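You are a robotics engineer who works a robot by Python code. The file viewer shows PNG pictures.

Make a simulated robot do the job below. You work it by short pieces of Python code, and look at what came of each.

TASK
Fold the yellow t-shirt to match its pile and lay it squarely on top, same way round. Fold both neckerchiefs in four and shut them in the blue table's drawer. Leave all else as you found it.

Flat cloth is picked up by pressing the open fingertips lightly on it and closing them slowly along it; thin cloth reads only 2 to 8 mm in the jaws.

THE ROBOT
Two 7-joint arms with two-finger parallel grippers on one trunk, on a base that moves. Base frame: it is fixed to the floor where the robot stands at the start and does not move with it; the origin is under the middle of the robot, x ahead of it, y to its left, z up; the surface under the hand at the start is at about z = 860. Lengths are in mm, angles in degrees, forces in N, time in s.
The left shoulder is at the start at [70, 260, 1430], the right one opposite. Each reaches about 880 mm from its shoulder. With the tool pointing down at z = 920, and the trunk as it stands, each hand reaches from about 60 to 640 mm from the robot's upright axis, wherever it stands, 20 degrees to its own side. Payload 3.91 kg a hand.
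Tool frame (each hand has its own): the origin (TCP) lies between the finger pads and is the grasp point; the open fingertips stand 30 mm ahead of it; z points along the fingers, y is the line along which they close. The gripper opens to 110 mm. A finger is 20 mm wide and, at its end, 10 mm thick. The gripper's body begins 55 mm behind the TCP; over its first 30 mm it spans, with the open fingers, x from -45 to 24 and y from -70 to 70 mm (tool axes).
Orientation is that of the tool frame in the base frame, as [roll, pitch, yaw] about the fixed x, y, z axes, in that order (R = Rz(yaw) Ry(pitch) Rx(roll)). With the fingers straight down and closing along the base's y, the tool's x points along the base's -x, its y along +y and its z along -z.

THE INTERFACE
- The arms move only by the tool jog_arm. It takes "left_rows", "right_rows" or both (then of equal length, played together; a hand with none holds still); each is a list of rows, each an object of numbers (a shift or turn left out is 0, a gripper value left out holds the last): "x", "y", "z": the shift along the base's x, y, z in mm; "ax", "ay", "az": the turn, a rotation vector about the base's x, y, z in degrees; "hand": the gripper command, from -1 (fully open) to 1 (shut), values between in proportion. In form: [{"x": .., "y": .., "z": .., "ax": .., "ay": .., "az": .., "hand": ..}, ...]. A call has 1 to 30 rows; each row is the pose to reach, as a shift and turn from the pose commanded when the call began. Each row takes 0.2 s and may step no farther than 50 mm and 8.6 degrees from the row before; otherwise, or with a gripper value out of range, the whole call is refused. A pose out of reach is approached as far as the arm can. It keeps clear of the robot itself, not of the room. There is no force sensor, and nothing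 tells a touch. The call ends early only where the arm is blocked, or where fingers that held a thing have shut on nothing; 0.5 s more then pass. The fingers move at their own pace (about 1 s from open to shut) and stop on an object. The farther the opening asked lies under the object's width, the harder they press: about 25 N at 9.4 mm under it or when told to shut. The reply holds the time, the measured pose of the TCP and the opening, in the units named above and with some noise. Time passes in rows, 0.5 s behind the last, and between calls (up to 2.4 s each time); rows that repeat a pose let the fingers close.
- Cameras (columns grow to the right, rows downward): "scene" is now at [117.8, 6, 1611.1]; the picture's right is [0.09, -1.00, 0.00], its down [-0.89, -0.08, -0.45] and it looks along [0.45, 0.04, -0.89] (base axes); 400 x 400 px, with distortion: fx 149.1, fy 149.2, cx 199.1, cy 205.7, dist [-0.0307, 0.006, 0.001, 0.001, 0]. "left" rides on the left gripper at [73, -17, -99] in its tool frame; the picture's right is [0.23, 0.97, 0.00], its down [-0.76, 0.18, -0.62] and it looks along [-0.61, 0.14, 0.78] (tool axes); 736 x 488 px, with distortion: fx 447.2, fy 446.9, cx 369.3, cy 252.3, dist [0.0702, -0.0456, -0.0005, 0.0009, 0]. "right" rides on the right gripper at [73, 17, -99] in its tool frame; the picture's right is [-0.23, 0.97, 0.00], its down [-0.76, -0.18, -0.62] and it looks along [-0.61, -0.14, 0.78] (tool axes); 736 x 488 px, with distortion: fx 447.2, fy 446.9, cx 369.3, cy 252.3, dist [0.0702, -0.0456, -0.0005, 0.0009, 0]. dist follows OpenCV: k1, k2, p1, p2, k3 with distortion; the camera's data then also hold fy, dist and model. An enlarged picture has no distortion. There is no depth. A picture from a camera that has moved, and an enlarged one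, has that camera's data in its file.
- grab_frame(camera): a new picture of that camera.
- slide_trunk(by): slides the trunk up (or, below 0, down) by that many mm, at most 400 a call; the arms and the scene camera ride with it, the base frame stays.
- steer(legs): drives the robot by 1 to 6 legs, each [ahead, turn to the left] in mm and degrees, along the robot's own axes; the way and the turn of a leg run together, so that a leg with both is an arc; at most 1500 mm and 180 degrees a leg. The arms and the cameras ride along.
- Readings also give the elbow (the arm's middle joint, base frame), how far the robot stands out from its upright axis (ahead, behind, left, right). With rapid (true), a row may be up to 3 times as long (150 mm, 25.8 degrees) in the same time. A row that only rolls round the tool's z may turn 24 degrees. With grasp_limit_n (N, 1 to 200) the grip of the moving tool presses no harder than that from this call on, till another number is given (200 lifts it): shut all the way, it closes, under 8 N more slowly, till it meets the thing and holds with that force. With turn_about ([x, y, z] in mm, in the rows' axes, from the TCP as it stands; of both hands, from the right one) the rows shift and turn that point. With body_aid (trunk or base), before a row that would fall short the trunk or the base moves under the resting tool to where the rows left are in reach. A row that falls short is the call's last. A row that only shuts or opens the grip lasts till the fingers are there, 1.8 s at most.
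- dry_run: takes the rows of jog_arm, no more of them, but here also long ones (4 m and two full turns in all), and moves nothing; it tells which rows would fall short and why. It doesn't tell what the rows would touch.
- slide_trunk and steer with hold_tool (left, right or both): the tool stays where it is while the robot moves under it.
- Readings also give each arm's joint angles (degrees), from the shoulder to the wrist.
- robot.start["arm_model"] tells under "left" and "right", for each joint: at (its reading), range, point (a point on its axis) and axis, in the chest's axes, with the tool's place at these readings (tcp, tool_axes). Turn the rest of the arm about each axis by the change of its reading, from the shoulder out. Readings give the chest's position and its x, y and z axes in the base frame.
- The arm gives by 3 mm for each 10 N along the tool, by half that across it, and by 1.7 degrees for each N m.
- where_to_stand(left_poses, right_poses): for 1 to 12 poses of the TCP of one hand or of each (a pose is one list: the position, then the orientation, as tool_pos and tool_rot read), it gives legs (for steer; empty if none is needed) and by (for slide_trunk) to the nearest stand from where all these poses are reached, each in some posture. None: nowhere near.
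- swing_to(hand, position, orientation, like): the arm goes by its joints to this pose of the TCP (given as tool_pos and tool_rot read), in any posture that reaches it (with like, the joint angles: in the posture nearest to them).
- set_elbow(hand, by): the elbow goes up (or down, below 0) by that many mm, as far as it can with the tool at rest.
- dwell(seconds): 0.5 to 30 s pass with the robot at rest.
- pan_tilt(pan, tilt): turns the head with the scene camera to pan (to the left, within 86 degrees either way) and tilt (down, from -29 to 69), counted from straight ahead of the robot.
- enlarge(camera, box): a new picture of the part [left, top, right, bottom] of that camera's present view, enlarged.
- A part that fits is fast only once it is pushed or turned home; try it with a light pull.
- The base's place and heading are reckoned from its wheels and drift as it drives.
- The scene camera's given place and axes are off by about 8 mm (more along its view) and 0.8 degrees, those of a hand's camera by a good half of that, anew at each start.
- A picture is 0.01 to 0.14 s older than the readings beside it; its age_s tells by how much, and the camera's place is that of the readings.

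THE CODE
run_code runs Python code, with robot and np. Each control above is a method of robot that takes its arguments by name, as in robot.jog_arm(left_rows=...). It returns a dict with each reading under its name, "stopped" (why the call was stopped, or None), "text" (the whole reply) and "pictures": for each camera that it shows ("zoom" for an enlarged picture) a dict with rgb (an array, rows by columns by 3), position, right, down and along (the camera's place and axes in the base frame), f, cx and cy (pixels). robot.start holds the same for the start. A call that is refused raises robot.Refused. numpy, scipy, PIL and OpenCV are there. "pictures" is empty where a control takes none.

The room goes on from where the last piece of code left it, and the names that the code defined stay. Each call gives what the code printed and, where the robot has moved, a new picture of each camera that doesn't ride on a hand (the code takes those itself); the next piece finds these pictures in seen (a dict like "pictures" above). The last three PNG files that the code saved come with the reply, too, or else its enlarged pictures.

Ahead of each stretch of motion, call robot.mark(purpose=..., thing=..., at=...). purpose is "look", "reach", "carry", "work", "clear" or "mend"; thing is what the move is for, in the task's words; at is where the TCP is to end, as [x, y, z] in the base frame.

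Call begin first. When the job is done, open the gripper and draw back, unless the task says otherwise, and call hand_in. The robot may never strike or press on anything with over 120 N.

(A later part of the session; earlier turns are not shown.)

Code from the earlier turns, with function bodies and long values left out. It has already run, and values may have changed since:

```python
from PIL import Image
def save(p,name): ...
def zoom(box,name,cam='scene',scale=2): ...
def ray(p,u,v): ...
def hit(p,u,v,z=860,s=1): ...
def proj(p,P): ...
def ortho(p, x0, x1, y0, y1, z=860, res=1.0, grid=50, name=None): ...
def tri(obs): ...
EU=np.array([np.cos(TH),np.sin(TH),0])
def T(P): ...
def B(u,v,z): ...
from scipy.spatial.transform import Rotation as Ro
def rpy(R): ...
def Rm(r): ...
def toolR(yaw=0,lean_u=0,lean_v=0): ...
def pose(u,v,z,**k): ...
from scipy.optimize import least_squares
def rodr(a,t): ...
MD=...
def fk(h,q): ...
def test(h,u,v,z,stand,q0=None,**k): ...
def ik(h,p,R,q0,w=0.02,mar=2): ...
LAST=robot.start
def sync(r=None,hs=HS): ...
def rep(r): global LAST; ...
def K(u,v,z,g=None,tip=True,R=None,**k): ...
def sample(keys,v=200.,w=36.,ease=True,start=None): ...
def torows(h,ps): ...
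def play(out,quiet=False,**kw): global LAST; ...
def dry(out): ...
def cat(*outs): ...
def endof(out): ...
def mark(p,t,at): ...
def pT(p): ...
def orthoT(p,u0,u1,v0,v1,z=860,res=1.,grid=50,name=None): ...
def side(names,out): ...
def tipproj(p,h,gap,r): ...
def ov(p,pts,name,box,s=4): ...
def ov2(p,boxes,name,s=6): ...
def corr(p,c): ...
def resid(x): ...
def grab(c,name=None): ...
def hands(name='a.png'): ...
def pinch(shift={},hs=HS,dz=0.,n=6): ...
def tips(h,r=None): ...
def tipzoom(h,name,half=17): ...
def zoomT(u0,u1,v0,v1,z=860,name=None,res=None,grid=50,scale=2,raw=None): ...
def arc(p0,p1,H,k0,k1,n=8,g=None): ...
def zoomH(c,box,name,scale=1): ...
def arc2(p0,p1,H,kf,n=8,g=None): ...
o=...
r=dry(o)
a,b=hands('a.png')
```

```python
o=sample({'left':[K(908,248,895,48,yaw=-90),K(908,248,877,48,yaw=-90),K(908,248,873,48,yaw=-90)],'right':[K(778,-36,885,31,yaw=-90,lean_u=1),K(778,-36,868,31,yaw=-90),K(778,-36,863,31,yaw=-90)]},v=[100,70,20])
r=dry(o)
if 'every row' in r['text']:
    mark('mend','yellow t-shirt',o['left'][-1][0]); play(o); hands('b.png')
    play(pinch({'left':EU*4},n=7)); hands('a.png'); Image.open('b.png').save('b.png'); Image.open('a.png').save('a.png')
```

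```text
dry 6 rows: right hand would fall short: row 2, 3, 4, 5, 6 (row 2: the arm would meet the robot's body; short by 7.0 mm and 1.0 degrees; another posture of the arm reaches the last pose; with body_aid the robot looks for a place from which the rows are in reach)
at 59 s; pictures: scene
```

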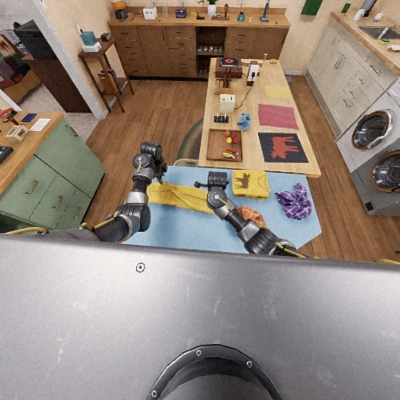

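```python
mark('mend','yellow t-shirt',o['right'][-1][0])
r=robot.set_elbow(hand='right',by=18); rep(r)
r=dry(o)
if 'every row' in r['text']:
    mark('mend','yellow t-shirt',o['left'][-1][0]); play(o); hands('b.png')
    play(pinch({'left':EU*4},n=7)); hands('a.png'); Image.open('b.png').save('b.png'); Image.open('a.png').save('a.png')
```

```text
left uvz [899.1 254.7 954.9] dev [ 0.2 -0.3 -0.1] ang 0.3 gap 45.8 q [ 32   0   4  68 -16 -98 -78] elb [ 584.  257. 1123.]
right uvz [778.8 -36.  944.8] dev [-0. -1. -0.] ang 0.2 gap 35.5 q [  27   -7  -53   76   71 -103   71] elb [ 542. -194. 1106.]
t 59.6 stopped: None base [287.2, 37.3, 7.8] chest z 1429.7
dry 6 rows: right hand would fall short: row 2, 3, 4, 5, 6 (row 2: the arm would meet the robot's body; short by 11.0 mm and 2.0 degrees; another posture of the arm reaches the last pose; with body_aid the robot looks for a place from which the rows are in reach)
at 60 s; pictures: scene
```

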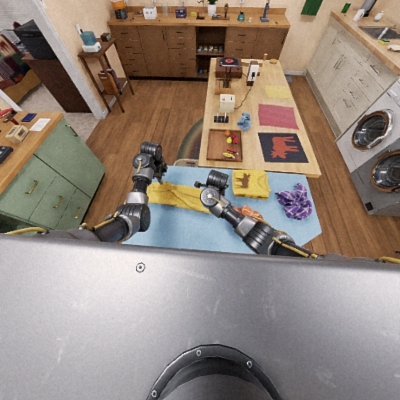

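```python
def chestpose(P,R,r=None):
    r=r or LAST; C=np.array(r['chest axes']).T; c=np.array(r['chest position'])
    return C.T@(P-c),C.T@R
def ikfix(h,p,R,q0,j,val):
    m=MD[h]; lo=m['rg'][:,0]+1; hi=m['rg'][:,1]-1; q0=np.clip(np.array(q0,float),lo+.1,hi-.1)
    def f(q):
        P,Rc,pts,axs=fk(h,q); return np.r_[P-p,200*Ro.from_matrix(Rc@R.T).as_rotvec(),3*(q[j]-val)]
    s=least_squares(f,q0,bounds=(lo,hi),max_nfev=60); return s.x,np.linalg.norm(s.fun[:6]),fk(h,s.x)[2]
def manifold(h,k,j=2,vals=range(-10,-100,-10),q0=None):
    p,R=chestpose(k[0],k[1]); q=np.array(q0 if q0 is not None else LAST[h+'_joint angles'])
    for v in vals:
        q,e,pts=ikfix(h,p,R,q,j,v); print(v,'err %.1f'%e,np.round(q).astype(int),'elbow',pts[3].round())
manifold('right',K(778,-36,863,yaw=-90),j=4,vals=range(80,-60,-15))
print(); manifold('right',K(778,-36,863,yaw=-90),j=2,vals=range(-50,-110,-10))
for lu in (0,3,6):
  for yw in (-90,-100,-110):
    oo=sample({'right':[K(778,-36,885,31,yaw=yw,lean_u=lu),K(778,-36,863,31,yaw=yw,lean_u=lu)]},v=70); print(lu,yw,end=' '); dry(oo)
```

```text
80 err 2.8 [ 26 -22 -26  56  80 -83  44] elbow [ 244. -106. -300.]
65 err 0.0 [ 24 -17 -34  62  65 -91  62] elbow [ 237. -136. -317.]
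50 err 0.0 [ 22 -13 -36  67  50 -93  77] elbow [ 229. -155. -328.]
35 err 0.0 [ 21 -12 -34  70  35 -94  91] elbow [ 222. -167. -335.]
20 err 0.0 [ 20 -11 -31  72  20 -94 103] elbow [ 218. -175. -339.]
5 err 0.0 [ 19 -10 -28  73   5 -95 115] elbow [ 217. -179. -340.]
-10 err 0.0 [ 19 -10 -25  73 -10 -95 126] elbow [ 218. -181. -340.]
-25 err 0.0 [ 20 -10 -21  72 -25 -94 138] elbow [ 224. -181. -338.]
-40 err 0.0 [ 22 -10 -18  69 -40 -94 151] elbow [ 234. -182. -333.]
-55 err 0.0 [ 24 -10 -17  65 -55 -93 164] elbow [ 250. -183. -325.]

-50 err 19.3 [ 25 -12 -47  65  67 -97  69] elbow [ 243. -160. -323.]
-60 err 31.7 [  29  -11  -56   63   83 -104   60] elbow [ 260. -165. -314.]
-70 err 42.0 [  30   -8  -63   66   83 -108   66] elbow [ 269. -180. -313.]
-80 err 53.1 [  32   -6  -71   68   83 -112   72] elbow [ 278. -192. -310.]
-90 err 64.4 [  34   -4  -78   70   83 -114   78] elbow [ 285. -202. -307.]
-100 err 76.2 [  36   -3  -85   73   83 -114   84] elbow [ 291. -211. -304.]
0 -90 dry 5 rows: right hand would fall short: row 2, 3, 4, 5 (row 2: the arm would meet the robot's body; short by 7.0 mm and 1.0 degrees; another posture of the arm reaches the last pose; with body_aid the robot looks for a place from which the rows are in reach)
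0 -100 dry 5 rows: right hand would fall short: row 2, 3, 4, 5 (row 2: the arm would meet the robot's body; short by 7.0 mm and 3.0 degrees; another posture of the arm reaches the last pose; with body_aid the robot looks for a place from which the rows are in reach)
0 -110 dry 6 rows: right hand would fall short: row 3, 4, 5, 6 (row 3: the arm would meet the robot's body; short by 9.0 mm and 6.0 degrees; another posture of the arm reaches the last pose; with body_aid the robot looks for a place from which the rows are in reach)
3 -90 dry 5 rows: right hand would fall short: row 3, 4, 5 (row 3: the arm would meet the robot's body; short by 12.0 mm and 1.0 degrees; another posture of the arm reaches the last pose; with body_aid the robot looks for a place from which the rows are in reach)
3 -100 dry 5 rows: right hand would fall short: row 3, 4, 5 (row 3: the arm would meet the robot's body; short by 13.0 mm and 3.0 degrees; another posture of the arm reaches the last pose; with body_aid the robot looks for a place from which the rows are in reach)
3 -110 dry 6 rows: right hand would fall short: row 3, 4, 5, 6 (row 3: the arm would meet the robot's body; short by 9.0 mm and 6.0 degrees; another posture of the arm reaches the last pose; with body_aid the robot looks for a place from which the rows are in reach)
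6 -90 dry 5 rows: every row is in reach
6 -100 dry 5 rows: every row is in reach
6 -110 dry 6 rows: every row is in reach
at 60 s; pictures: scene
```

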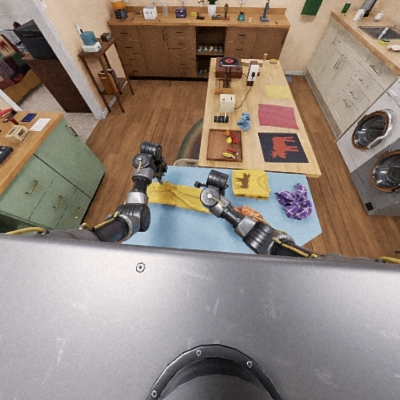

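```python
for lv in (8,14,20):
    dz=10*np.sin(np.radians(lv))
    o=sample({'left':[K(908,248,895,48,yaw=-90),K(908,248,877,48,yaw=-90),K(908,248,873,48,yaw=-90)],'right':[K(778,-33,887,31,yaw=-90,lean_u=1,lean_v=lv),K(778,-33,868+dz,31,yaw=-90,lean_v=lv),K(778,-33,862.5+dz,31,yaw=-90,lean_v=lv)]},v=[100,70,20],w=30)
    r=dry(o)
    if 'every row' in r['text']:
        print(lv); mark('mend','yellow t-shirt',o['left'][-1][0]); play(o); hands('b.png')
        play(pinch({'left':EU*4},n=7)); hands('a.png'); Image.open('b.png').save('b.png'); Image.open('a.png').save('a.png'); break
```

```text
dry 6 rows: right hand would fall short: row 2, 3, 4, 5, 6 (row 2: the arm would meet the robot's body; short by 15.0 mm and 5.0 degrees; another posture of the arm reaches the last pose; with body_aid the robot looks for a place from which the rows are in reach)
dry 7 rows: right hand would fall short: row 2, 3, 4, 5, 6, 7 (row 2: the arm would meet the robot's body; short by 9.0 mm and 5.0 degrees; another posture of the arm reaches the last pose; with body_aid the robot looks for a place from which the rows are in reach)
dry 8 rows: right hand would fall short: row 2, 3, 4, 5, 6, 7, 8 (row 2: the arm would meet the robot's body; short by 6.0 mm and 4.0 degrees; another posture of the arm reaches the last pose; with body_aid the robot looks for a place from which the rows are in reach)
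at 60 s; pictures: scene
```

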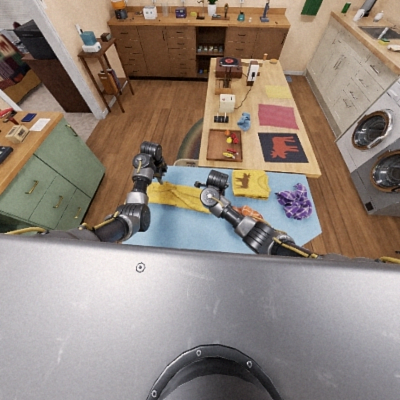

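```python
for lv in (-10,10):
    print(lv); manifold('right',K(778,-36,863,yaw=-90,lean_v=lv),j=4,vals=range(70,-40,-25))
for lv in (-6,-12):
    oo=sample({'right':[K(778,-36,885,31,yaw=-90,lean_v=lv),K(778,-36,863,31,yaw=-90,lean_v=lv)]},v=70); print(lv,end=' '); dry(oo)
```

```text
-10
70 err 0.0 [ 29 -18 -45  51  70 -91  66] elbow [ 258. -122. -299.]
45 err 0.0 [ 26 -12 -48  61  45 -97  91] elbow [ 251. -160. -318.]
20 err 0.0 [ 25 -10 -43  66  20 -98 112] elbow [ 245. -177. -326.]
-5 err 0.0 [ 24  -9 -37  67  -5 -98 131] elbow [ 244. -182. -328.]
-30 err 0.0 [ 25 -10 -30  65 -30 -97 151] elbow [ 253. -180. -323.]
10
70 err 0.4 [ 22 -22 -16  65  70 -85  43] elbow [ 225. -111. -312.]
45 err 0.0 [ 18 -17 -21  72  45 -91  69] elbow [ 206. -141. -334.]
20 err 0.0 [ 15 -15 -18  76  20 -92  91] elbow [ 195. -155. -343.]
-5 err 0.0 [ 15 -14 -13  77  -5 -92 111] elbow [ 194. -162. -345.]
-30 err 0.0 [ 17 -13  -8  75 -30 -91 131] elbow [ 203. -168. -343.]
-6 dry 5 rows: right hand would fall short: row 4, 5 (row 4: the arm would meet the robot's body; short by 13.0 mm and 0.0 degrees; another posture of the arm reaches the last pose; with body_aid the robot looks for a place from which the rows are in reach)
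-12 dry 5 rows: every row is in reach
at 60 s; pictures: scene
```

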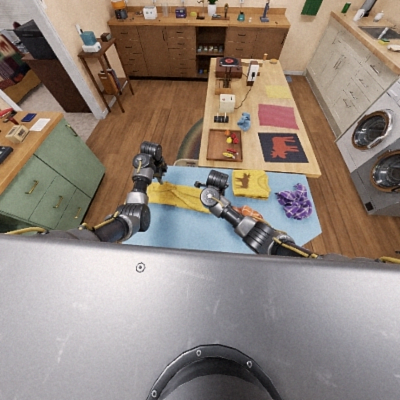

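```python
mark('mend','yellow t-shirt',B(778,-36,893))
r=robot.set_elbow(hand='right',by=-30); rep(r)
for lv in (0,-6,-12):
    dz=10*abs(np.sin(np.radians(lv)))
    o=sample({'left':[K(908,248,895,48,yaw=-90),K(908,248,877,48,yaw=-90),K(908,248,873,48,yaw=-90)],'right':[K(778,-36,887,31,yaw=-90,lean_u=1,lean_v=lv),K(778,-36,868+dz,31,yaw=-90,lean_v=lv),K(778,-36,862.5+dz,31,yaw=-90,lean_v=lv)]},v=[100,70,20],w=30)
    r=dry(o)
    if 'every row' in r['text']:
        print(lv); LV=lv; mark('mend','yellow t-shirt',o['left'][-1][0]); play(o); hands('b.png')
        play(pinch({'left':EU*4},n=7)); hands('a.png'); Image.open('b.png').save('b.png'); Image.open('a.png').save('a.png'); break
```

```text
left uvz [899.1 254.6 955.2] dev [ 0.1 -0.4  0.2] ang 0.3 gap 45.8 q [ 32   0   4  68 -16 -98 -78] elb [ 584.  257. 1123.]
right uvz [778.8 -35.9 945. ] dev [-0.  -0.9  0.2] ang 0.1 gap 35.5 q [  22   -6  -45   82   43 -101   92] elb [ 519. -204. 1092.]
t 60.8 stopped: None base [287.3, 37.3, 7.8] chest z 1429.7
dry 6 rows: right hand would fall short: row 2, 3, 4, 5, 6 (row 2: the arm would meet the robot's body; short by 7.0 mm and 1.0 degrees; another posture of the arm reaches the last pose; with body_aid the robot looks for a place from which the rows are in reach)
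dry 6 rows: right hand would fall short: row 3, 4, 5, 6 (row 3: the arm would meet the robot's body; short by 5.0 mm and 1.0 degrees; another posture of the arm reaches the last pose; with body_aid the robot looks for a place from which the rows are in reach)
dry 6 rows: every row is in reach
-12
left uvz [907.9 247.8 903.8] dev [-0.1 -0.2  0.8] ang 0.2 gap 49.0 q [ 35   1   0  52 -14 -88 -77] elb [ 603.  263. 1138.]
right uvz [777.6 -29.8 896.2] dev [-0.4 -0.1  2.3] ang 0.5 gap 30.7 q [ 26 -10 -47  64  28 -99 107] elb [ 539. -178. 1108.]
t 63.0 stopped: None base [287.2, 37.3, 7.8] chest z 1429.7
left uvz [911.7 247.7 903.5] dev [-0.3 -0.3  0.5] ang 0.1 gap 4.2 q [ 36   1   0  51 -14 -87 -77] elb [ 607.  263. 1142.]
right uvz [777.4 -29.8 896.2] dev [-0.6 -0.   2.3] ang 0.2 gap 2.2 q [ 26 -10 -47  64  28 -99 107] elb [ 539. -178. 1108.]
t 67.4 stopped: None base [287.2, 37.3, 7.8] chest z 1429.7
at 67 s; pictures: scene, t2.png, b.png, a.png
```

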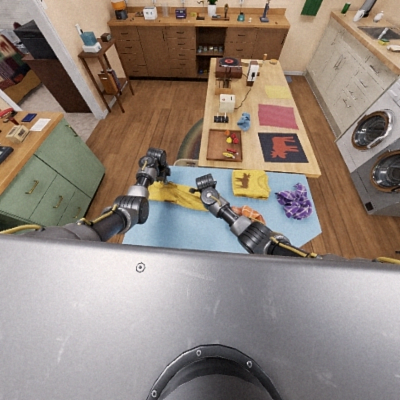

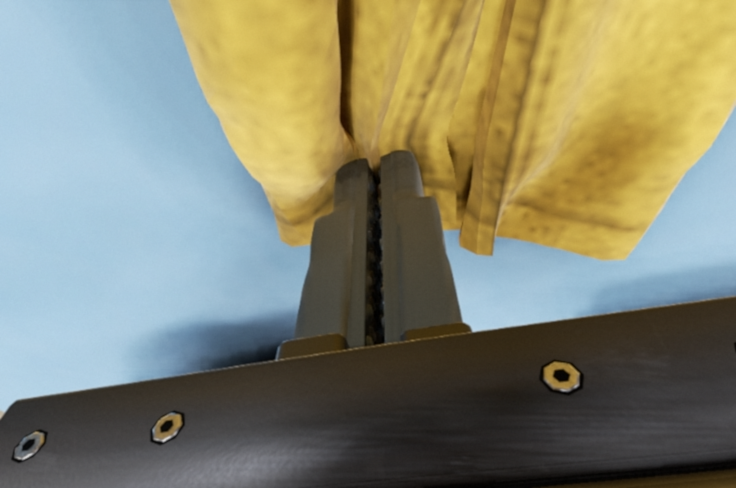

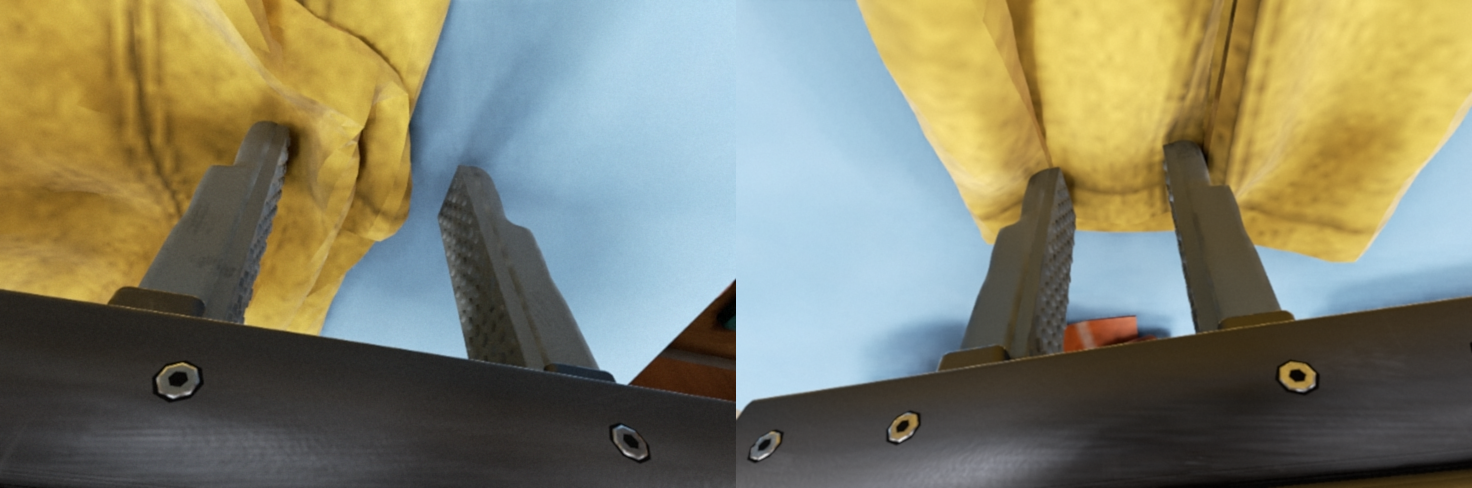

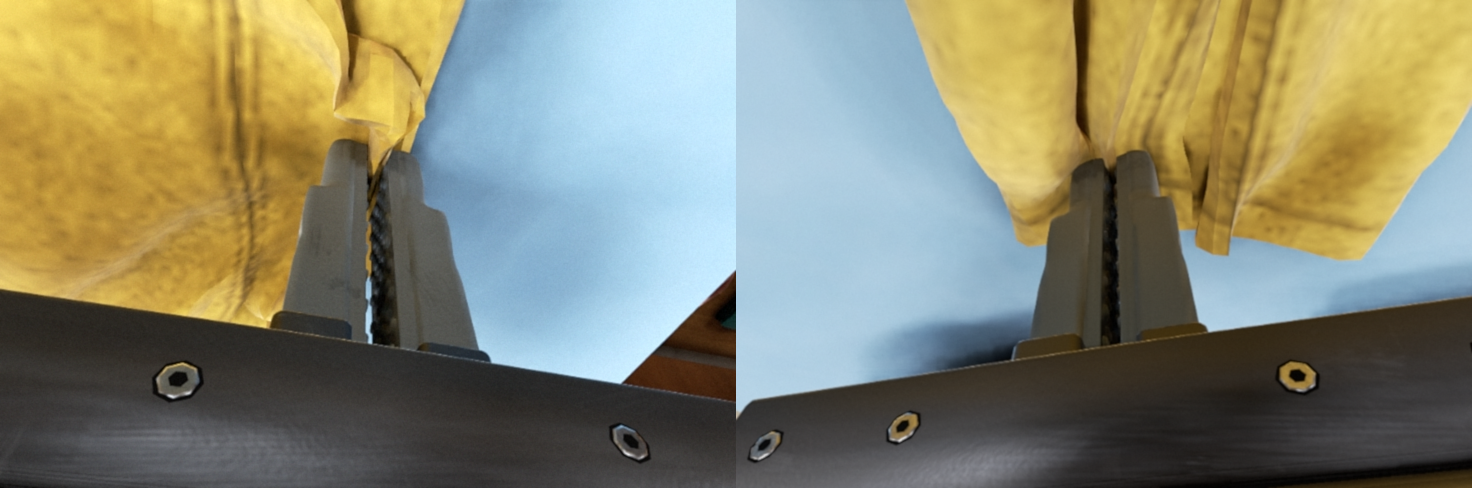

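```python
o=sample({'left':[K(895,248,915,yaw=-90,lean_u=2),K(850,248,955,yaw=-90,lean_u=6),K(795,248,975,yaw=-90,lean_u=13)],
 'right':[K(770,-36,882,yaw=-90,lean_v=-10,lean_u=3),K(750,-38,896,yaw=-90,lean_v=-8,lean_u=6),K(725,-40,903,yaw=-90,lean_v=-6,lean_u=9)]},v=120)
r=dry(o)
if 'every row' in r['text']:
    mark('mend','yellow t-shirt',o['left'][-1][0]); play(o); hands(); zoomT(560,1080,-130,420,name='b.png',raw='c.png')
```

```text
dry 9 rows: every row is in reach
left uvz [ 788.3  247.5 1004.9] dev [ 0.  -0.5  0.7] ang 0.4 gap 4.2 q [  12   -5    7  108  -16 -107  -81] elb [ 464.  228. 1066.]
right uvz [720.2 -37.7 932.6] dev [-0.1 -0.8  0.1] ang 0.3 gap 2.2 q [  19    2  -56   93   27 -103  118] elb [ 497. -249. 1078.]
t 70.5 stopped: None base [287.2, 37.3, 7.8] chest z 1430.1
at 71 s; pictures: scene, a.png, b.png, c.png
```

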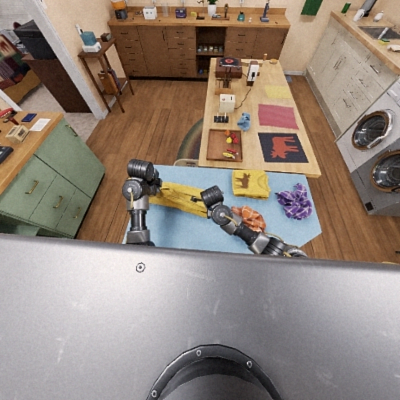

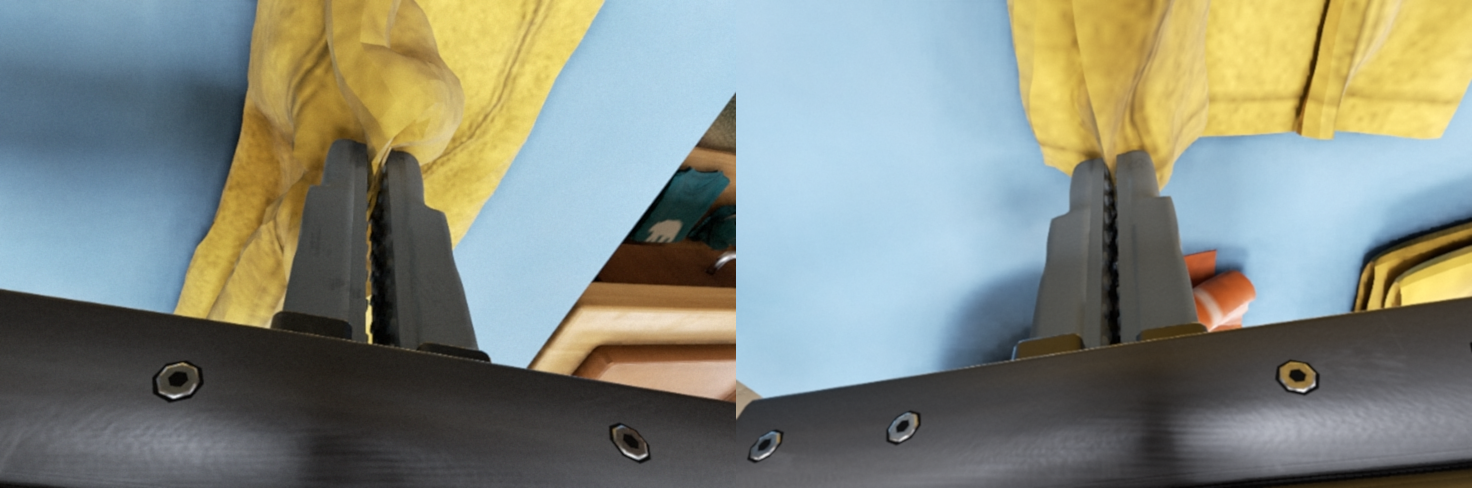

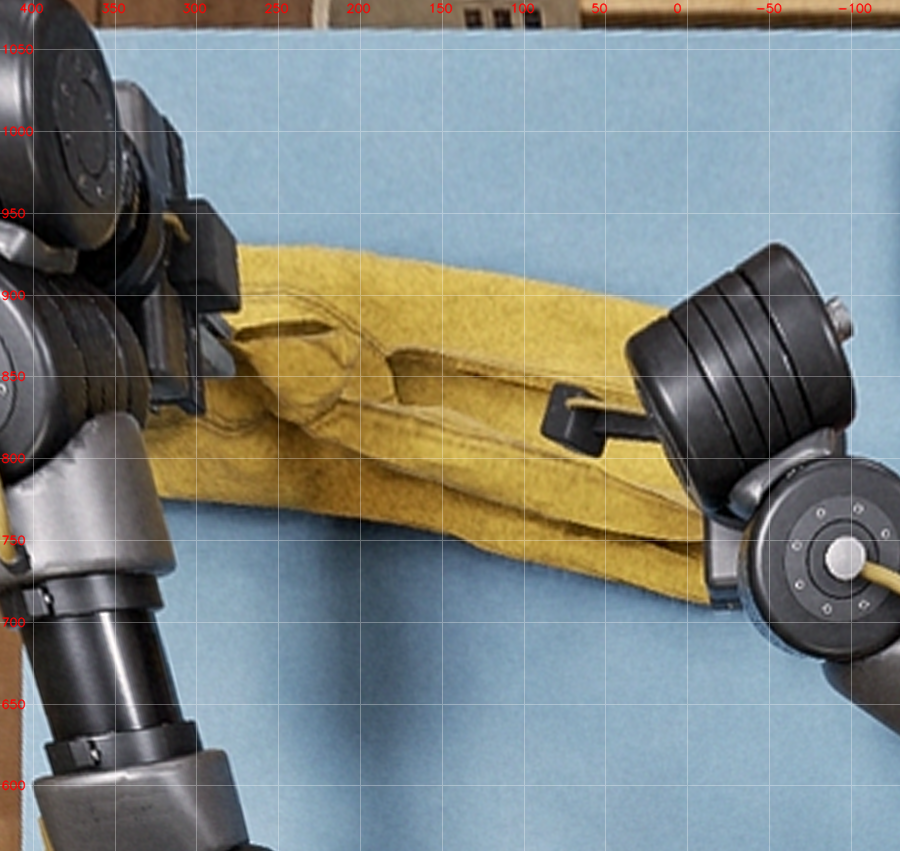

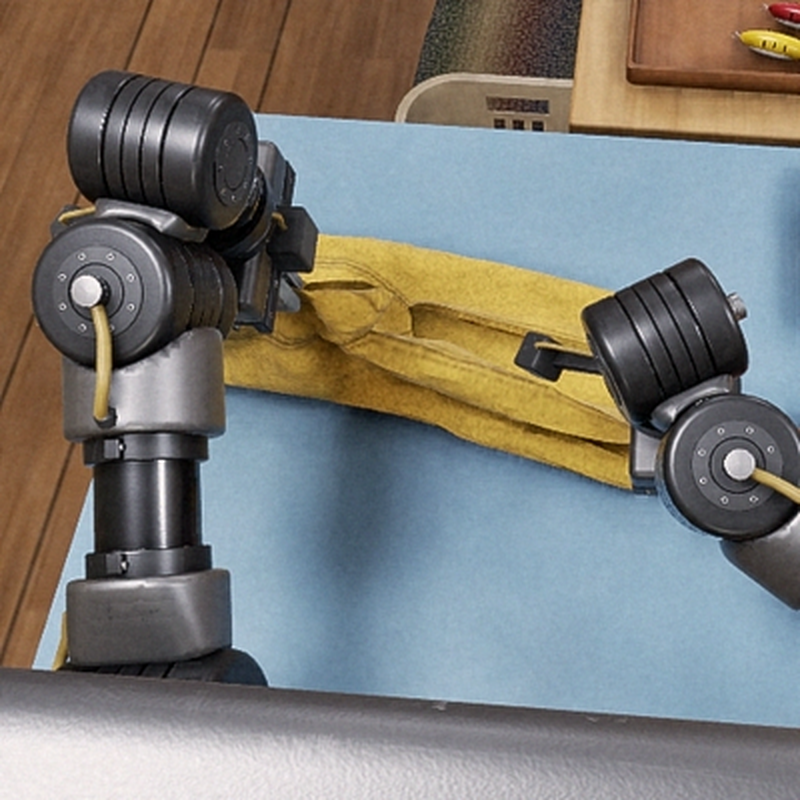

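```python
o=sample({'left':[K(725,248,960,yaw=-90,lean_u=14),K(665,248,925,yaw=-90,lean_u=12),K(615,248,890,yaw=-90,lean_u=10),K(562,248,882,yaw=-90,lean_u=8)],
 'right':[K(700,-44,898,yaw=-90,lean_v=-4,lean_u=10),K(680,-48,888,yaw=-90,lean_v=-2,lean_u=10),K(664,-50,876,yaw=-90,lean_u=10),K(650,-52,873,yaw=-90,lean_u=10)]},v=[120,120,110,70])
r=dry(o)
if 'every row' in r['text']:
    mark('mend','yellow t-shirt',o['left'][-1][0]); play(o); hands(); zoomT(560,1080,-130,420,name='b.png',raw='c.png')
```

```text
dry 14 rows: every row is in reach
left uvz [557.5 247.1 912.2] dev [-0.3 -0.9  0.5] ang 0.3 gap 4.2 q [-26  -5   7 126 -19 -92 -80] elb [ 225.  225. 1077.]
right uvz [644.6 -53.2 902.6] dev [-0.2 -1.2  0.1] ang 0.2 gap 2.2 q [  9   8 -60 103  30 -96 120] elb [ 430. -293. 1059.]
t 73.7 stopped: None base [287.3, 37.3, 7.8] chest z 1430.0
at 74 s; pictures: scene, a.png, b.png, c.png
```

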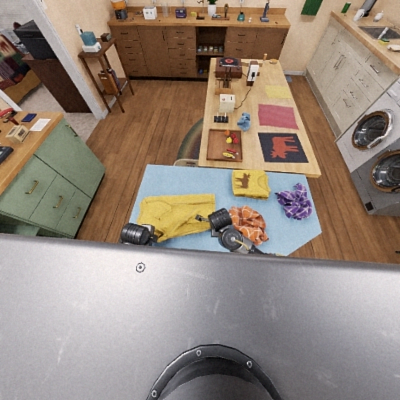

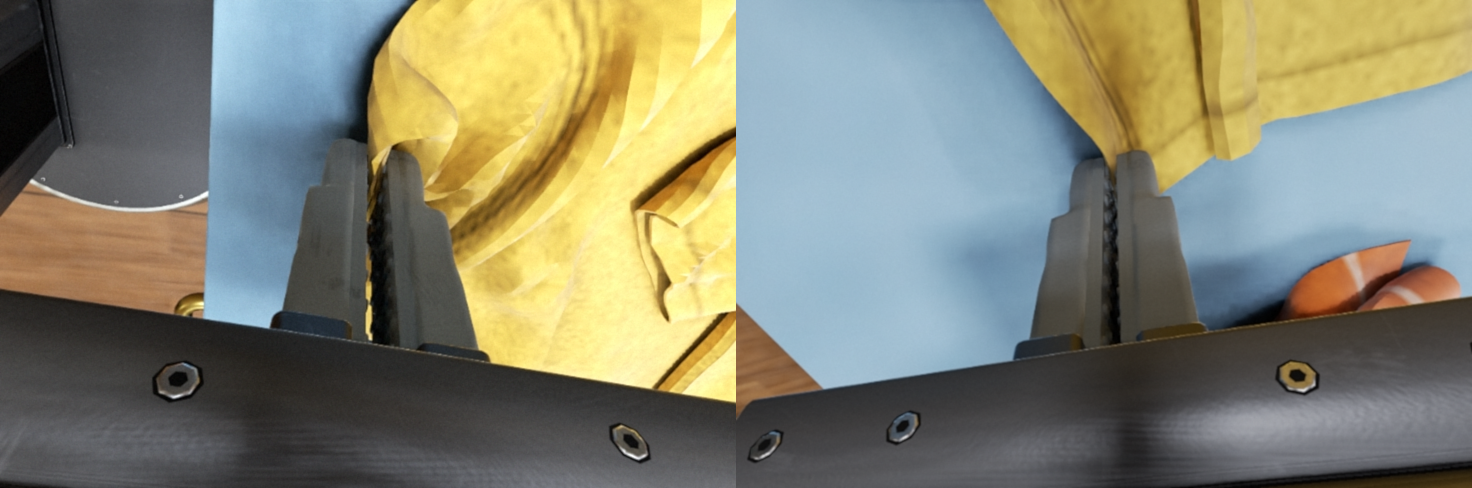

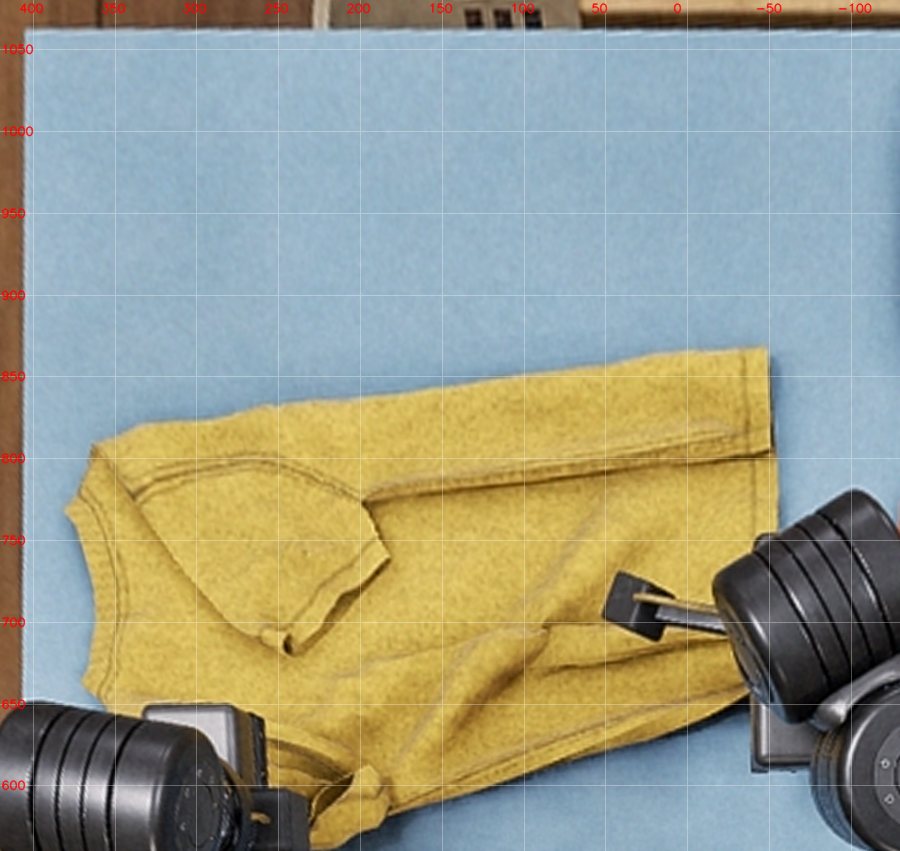

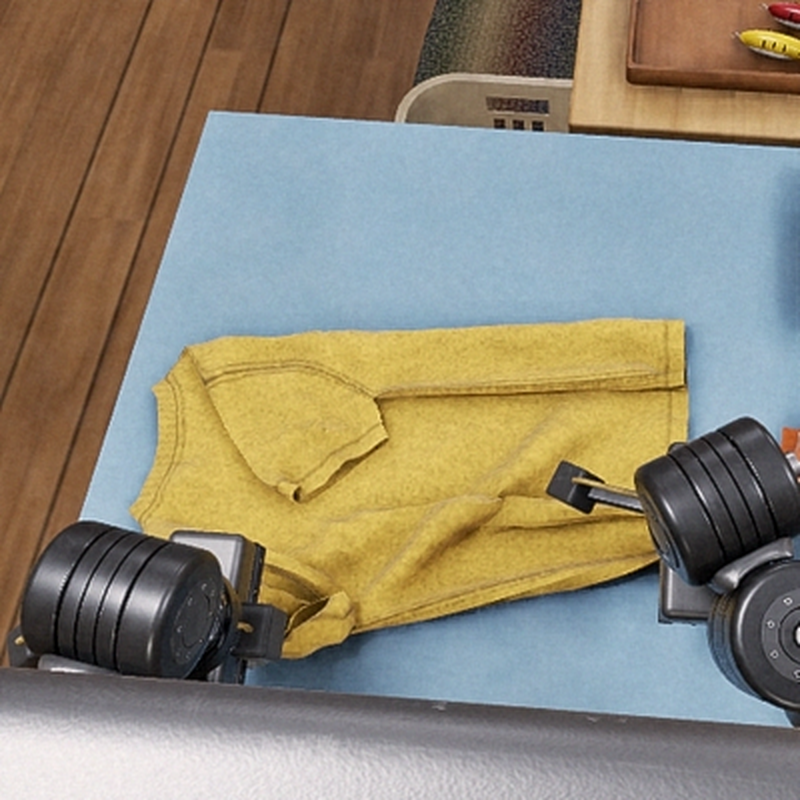

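```python
o=sample({'left':[K(562,248,876,0,yaw=-90,lean_u=6),K(558,248,876,36,yaw=-90,lean_u=4),K(575,262,925,36,yaw=-90,lean_u=6)],
 'right':[K(595,-58,873,yaw=-90,lean_u=12),None,None]},v=[70,20,120])
r=dry(o)
if 'every row' in r['text']:
    mark('mend','yellow t-shirt',o['right'][-1][0]); play(o); a,b=hands(); zoomT(500,1020,-130,420,name='b.png'); orthoT(a,480,780,100,400,868,.4,25,'c.png')
```

```text
dry 9 rows: every row is in reach
left uvz [571.8 262.2 954.9] dev [-0.   0.2  0.1] ang 0.3 gap 35.8 q [ -20   -8   10  132  -11 -105  -92] elb [ 258.  206. 1067.]
right uvz [588.7 -58.1 902.2] dev [-0.  -0.1 -0.1] ang 0.2 gap 2.2 q [ 11  16 -75 111  31 -96 134] elb [ 435. -338. 1066.]
t 76.0 stopped: None base [287.2, 37.3, 7.8] chest z 1429.7
at 76 s; pictures: scene, a.png, b.png, c.png
```

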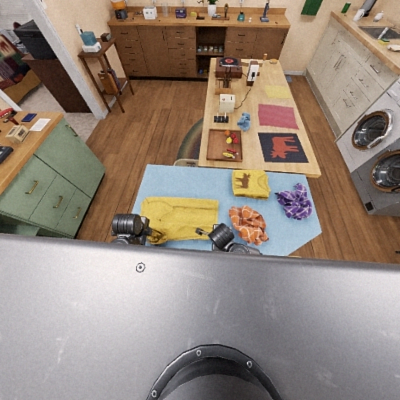

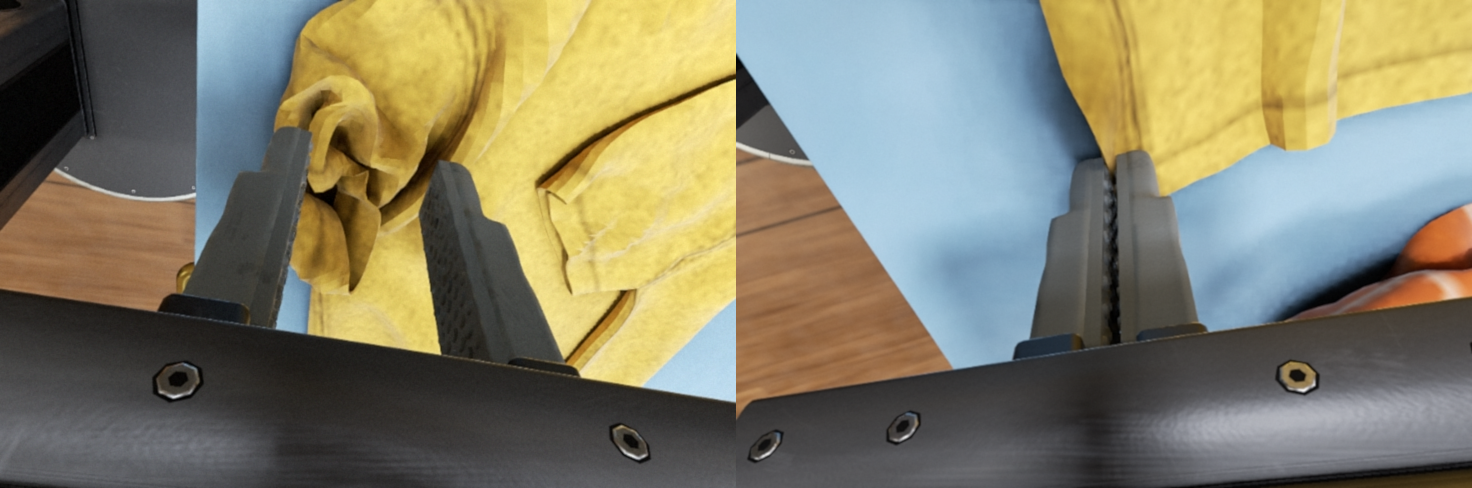

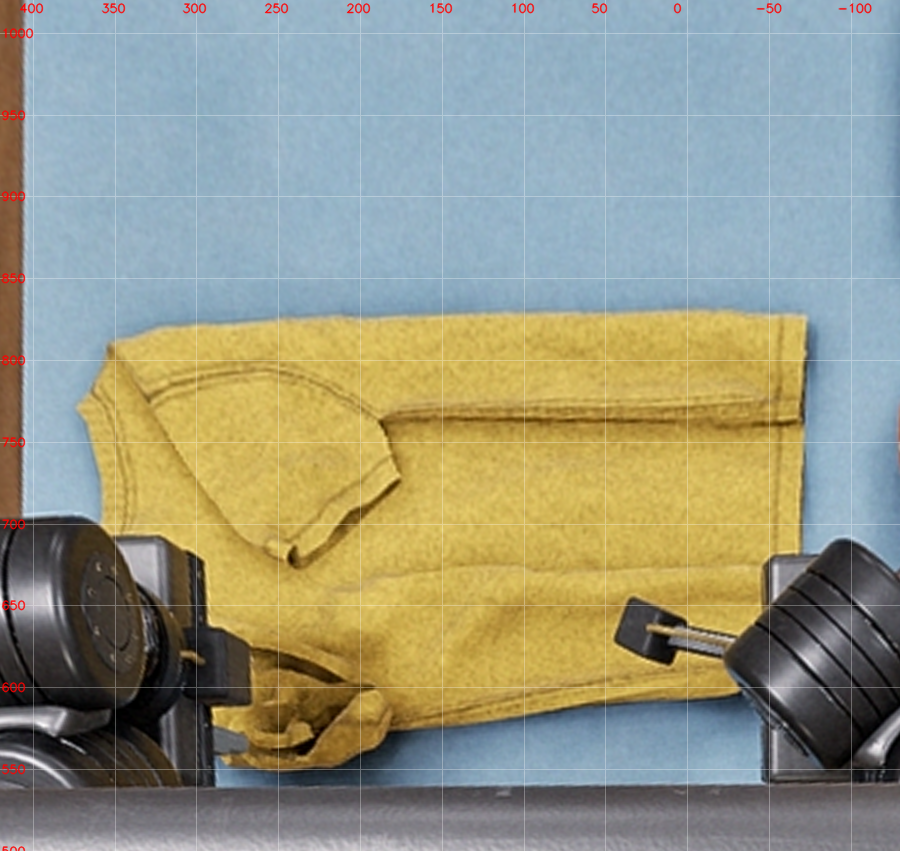

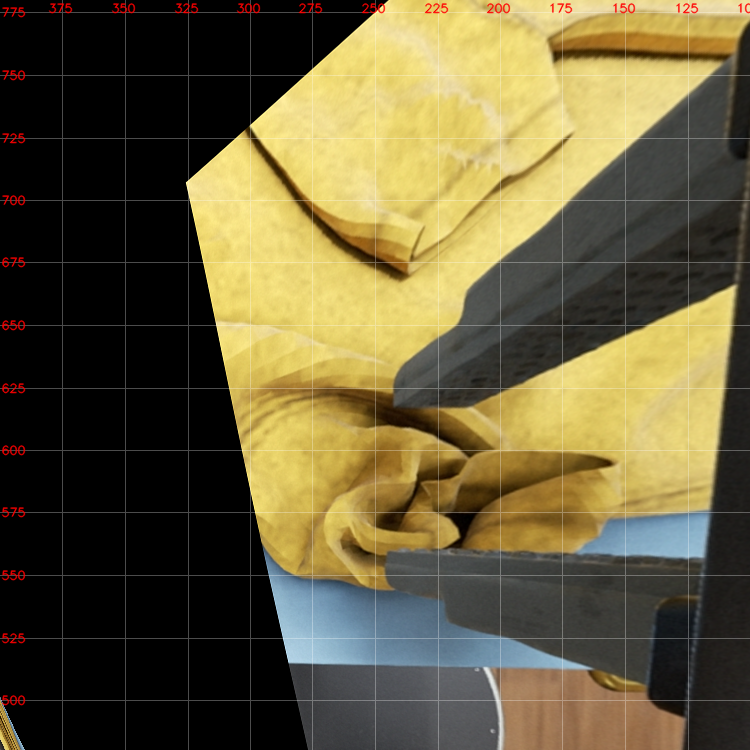

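```python
za=zoomH('left',[220,0,520,320],'a.png',scale=2); print(za['rgb'].shape)
zb=zoomT(530,670,160,300,z=875,raw='b.png')
```

```text
(486, 736, 3)
at 76 s; pictures: a.png, b.png
```

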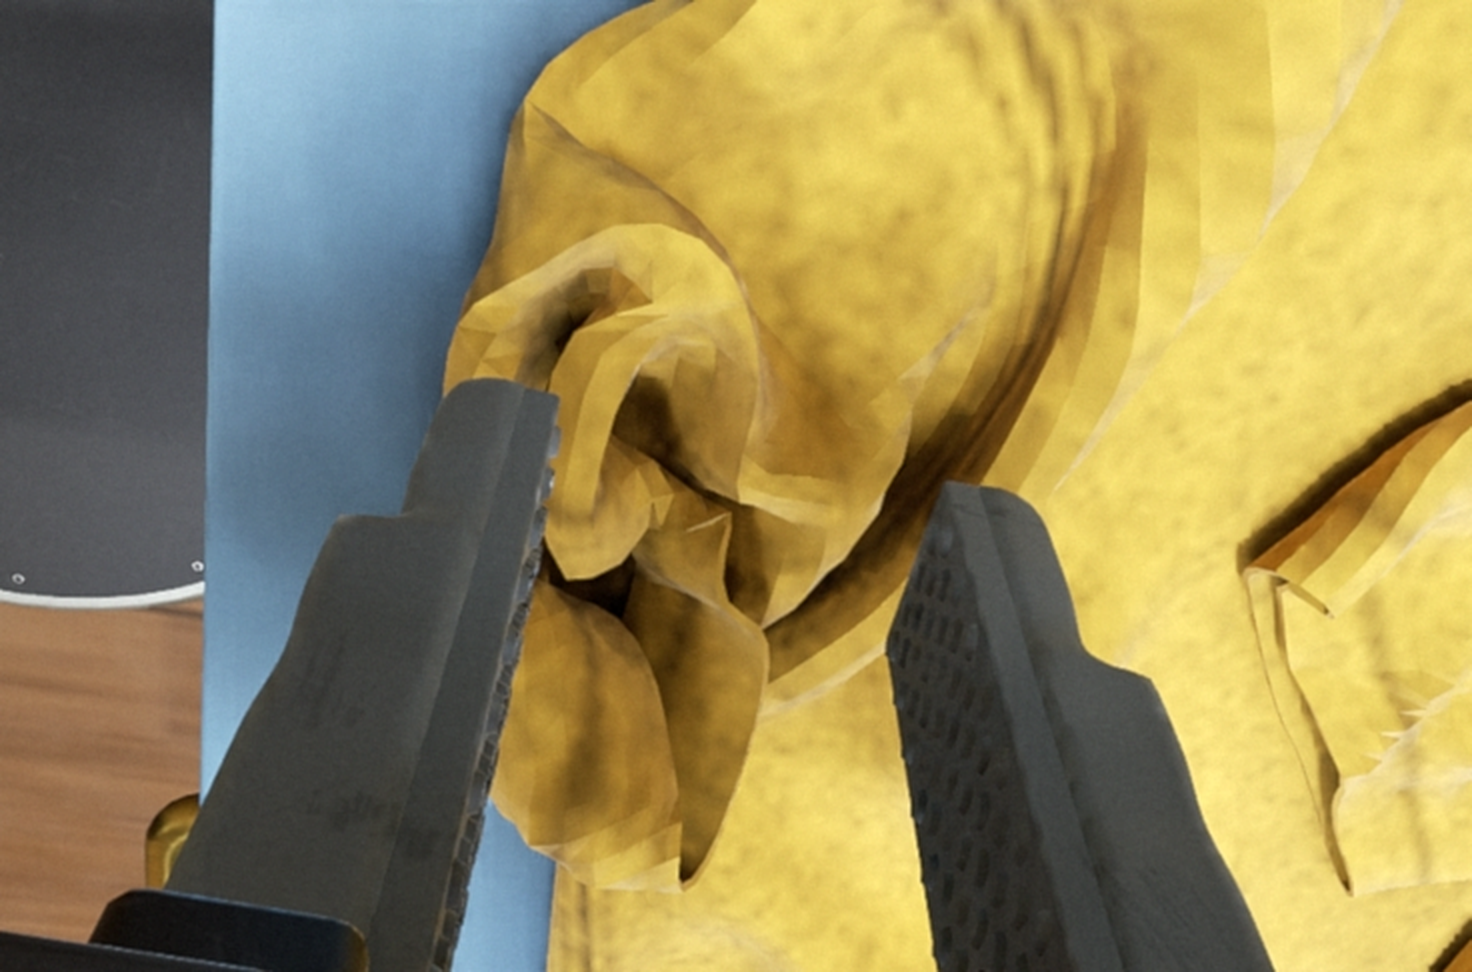

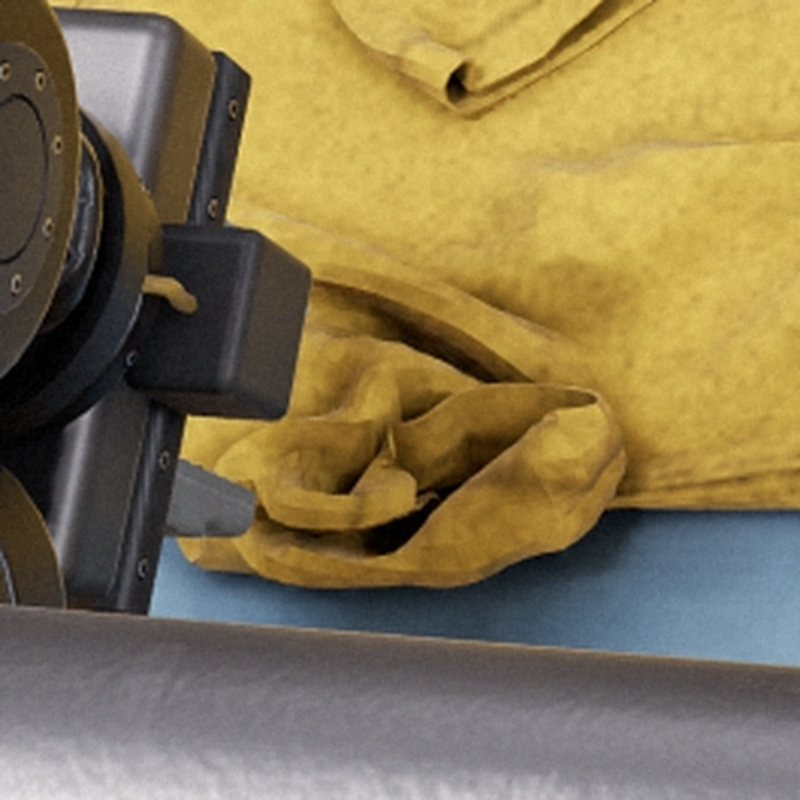

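```python
for n,pa,pb in [('corner',(685,885),(600,397)),('curl end',(578,578),(415,497)),('spike',(730,515),(390,428)),('U top',(640,228),(222,465)),('far tip',(1243,572),(470,118))]:
    X,e=tri([(za,*pa,2),(zb,*pb,2)]); print(n,T(X),e)
```

```text
corner [590.5 180.9 894.7] [np.float64(1.1), np.float64(1.1)]
curl end [566.9 224.1 879.9] [np.float64(1.1), np.float64(1.1)]
spike [585.5 235.1 874.5] [np.float64(0.3), np.float64(0.3)]
U top [568.8 272.5 878.3] [np.float64(3.4), np.float64(3.4)]
far tip [669.9 234.9 866.3] [np.float64(1.5), np.float64(1.5)]
at 76 s; pictures: none, as the robot has not moved
```

```python
o=sample({'left':[K(573,232,905,42,yaw=-90,lean_u=3),K(573,229,870,42,yaw=-90,lean_u=0)]},v=[120,70])
r=dry(o)
o2=sample({'left':[K(545,236,884,yaw=-90,lean_u=0),K(490,250,882,yaw=-90,lean_u=-2)]},v=80,start=endof(o)); dry(cat(o,o2))
if 'every row' in r['text']:
    mark('mend','yellow t-shirt',o['left'][-1][0]); play(o); grab('left','b.png'); play(pinch(hs=['left'],n=5)); grab('left','c.png')
```

```text
dry 6 rows: every row is in reach
dry 13 rows: every row is in reach
left uvz [572.3 228.3 900.3] dev [-0.7 -0.7  0.3] ang 0.1 gap 42.2 q [ -19   -4    3  120  -17 -101  -77] elb [ 264.  230. 1063.]
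right uvz [588.7 -58.5 902.1] dev [-0.1 -0.5 -0.2] ang 0.1 gap 2.2 q [ 11  16 -75 111  31 -96 134] elb [ 435. -338. 1066.]
t 78.1 stopped: None base [287.2, 37.3, 7.8] chest z 1429.8
left uvz [572.6 228.5 900. ] dev [-0.4 -0.5  0. ] ang 0.1 gap 5.1 q [ -19   -4    3  120  -17 -101  -77] elb [ 265.  229. 1063.]
right uvz [588.7 -58.5 902.1] dev [-0.1 -0.5 -0.2] ang 0.1 gap 2.2 q [ 11  16 -75 111  31 -96 134] elb [ 435. -338. 1066.]
t 90.1 stopped: None base [287.2, 37.3, 7.8] chest z 1429.7
at 90 s; pictures: scene, b.png, c.png
```

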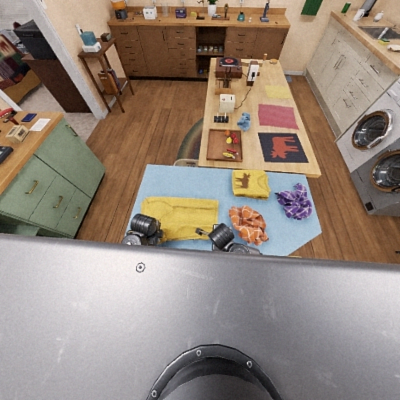

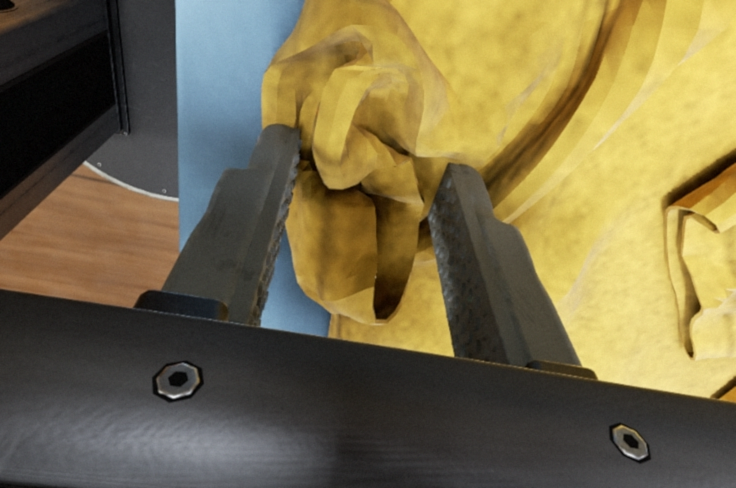

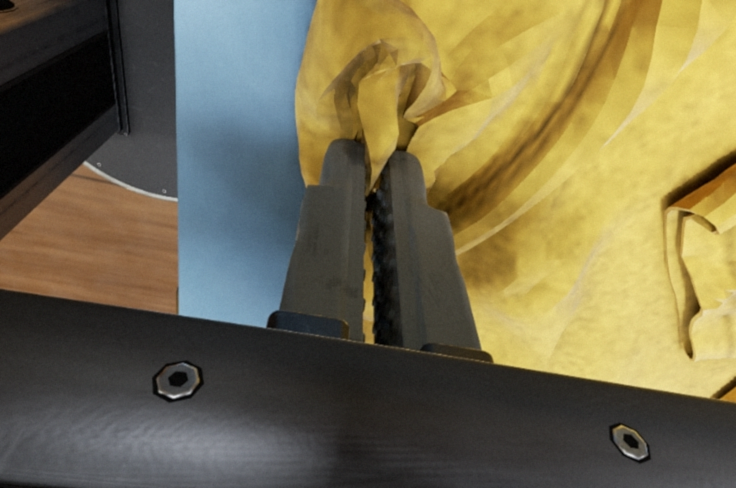

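```python
o2=sample({'left':[K(550,234,884,yaw=-90,lean_u=0),K(498,246,884,yaw=-90,lean_u=-2)]},v=70)
mark('mend','yellow t-shirt',o2['left'][-1][0]); play(o2); a=grab('left','a.png'); zoomT(500,1020,-130,420,name='b.png'); orthoT(a,460,760,100,400,868,.4,25,'c.png')
```

```text
left uvz [498.7 245.6 914.4] dev [-0.3 -0.4  0.4] ang 0.2 gap 5.4 q [ -30   -7    7  129  -15 -101  -84] elb [ 199.  216. 1088.]
right uvz [588.4 -58.1 902.3] dev [-0.3 -0.1 -0. ] ang 0.2 gap 2.2 q [ 11  16 -75 111  31 -96 134] elb [ 434. -337. 1066.]
t 91.9 stopped: None base [287.3, 37.3, 7.8] chest z 1429.7
at 92 s; pictures: scene, a.png, b.png, c.png
```

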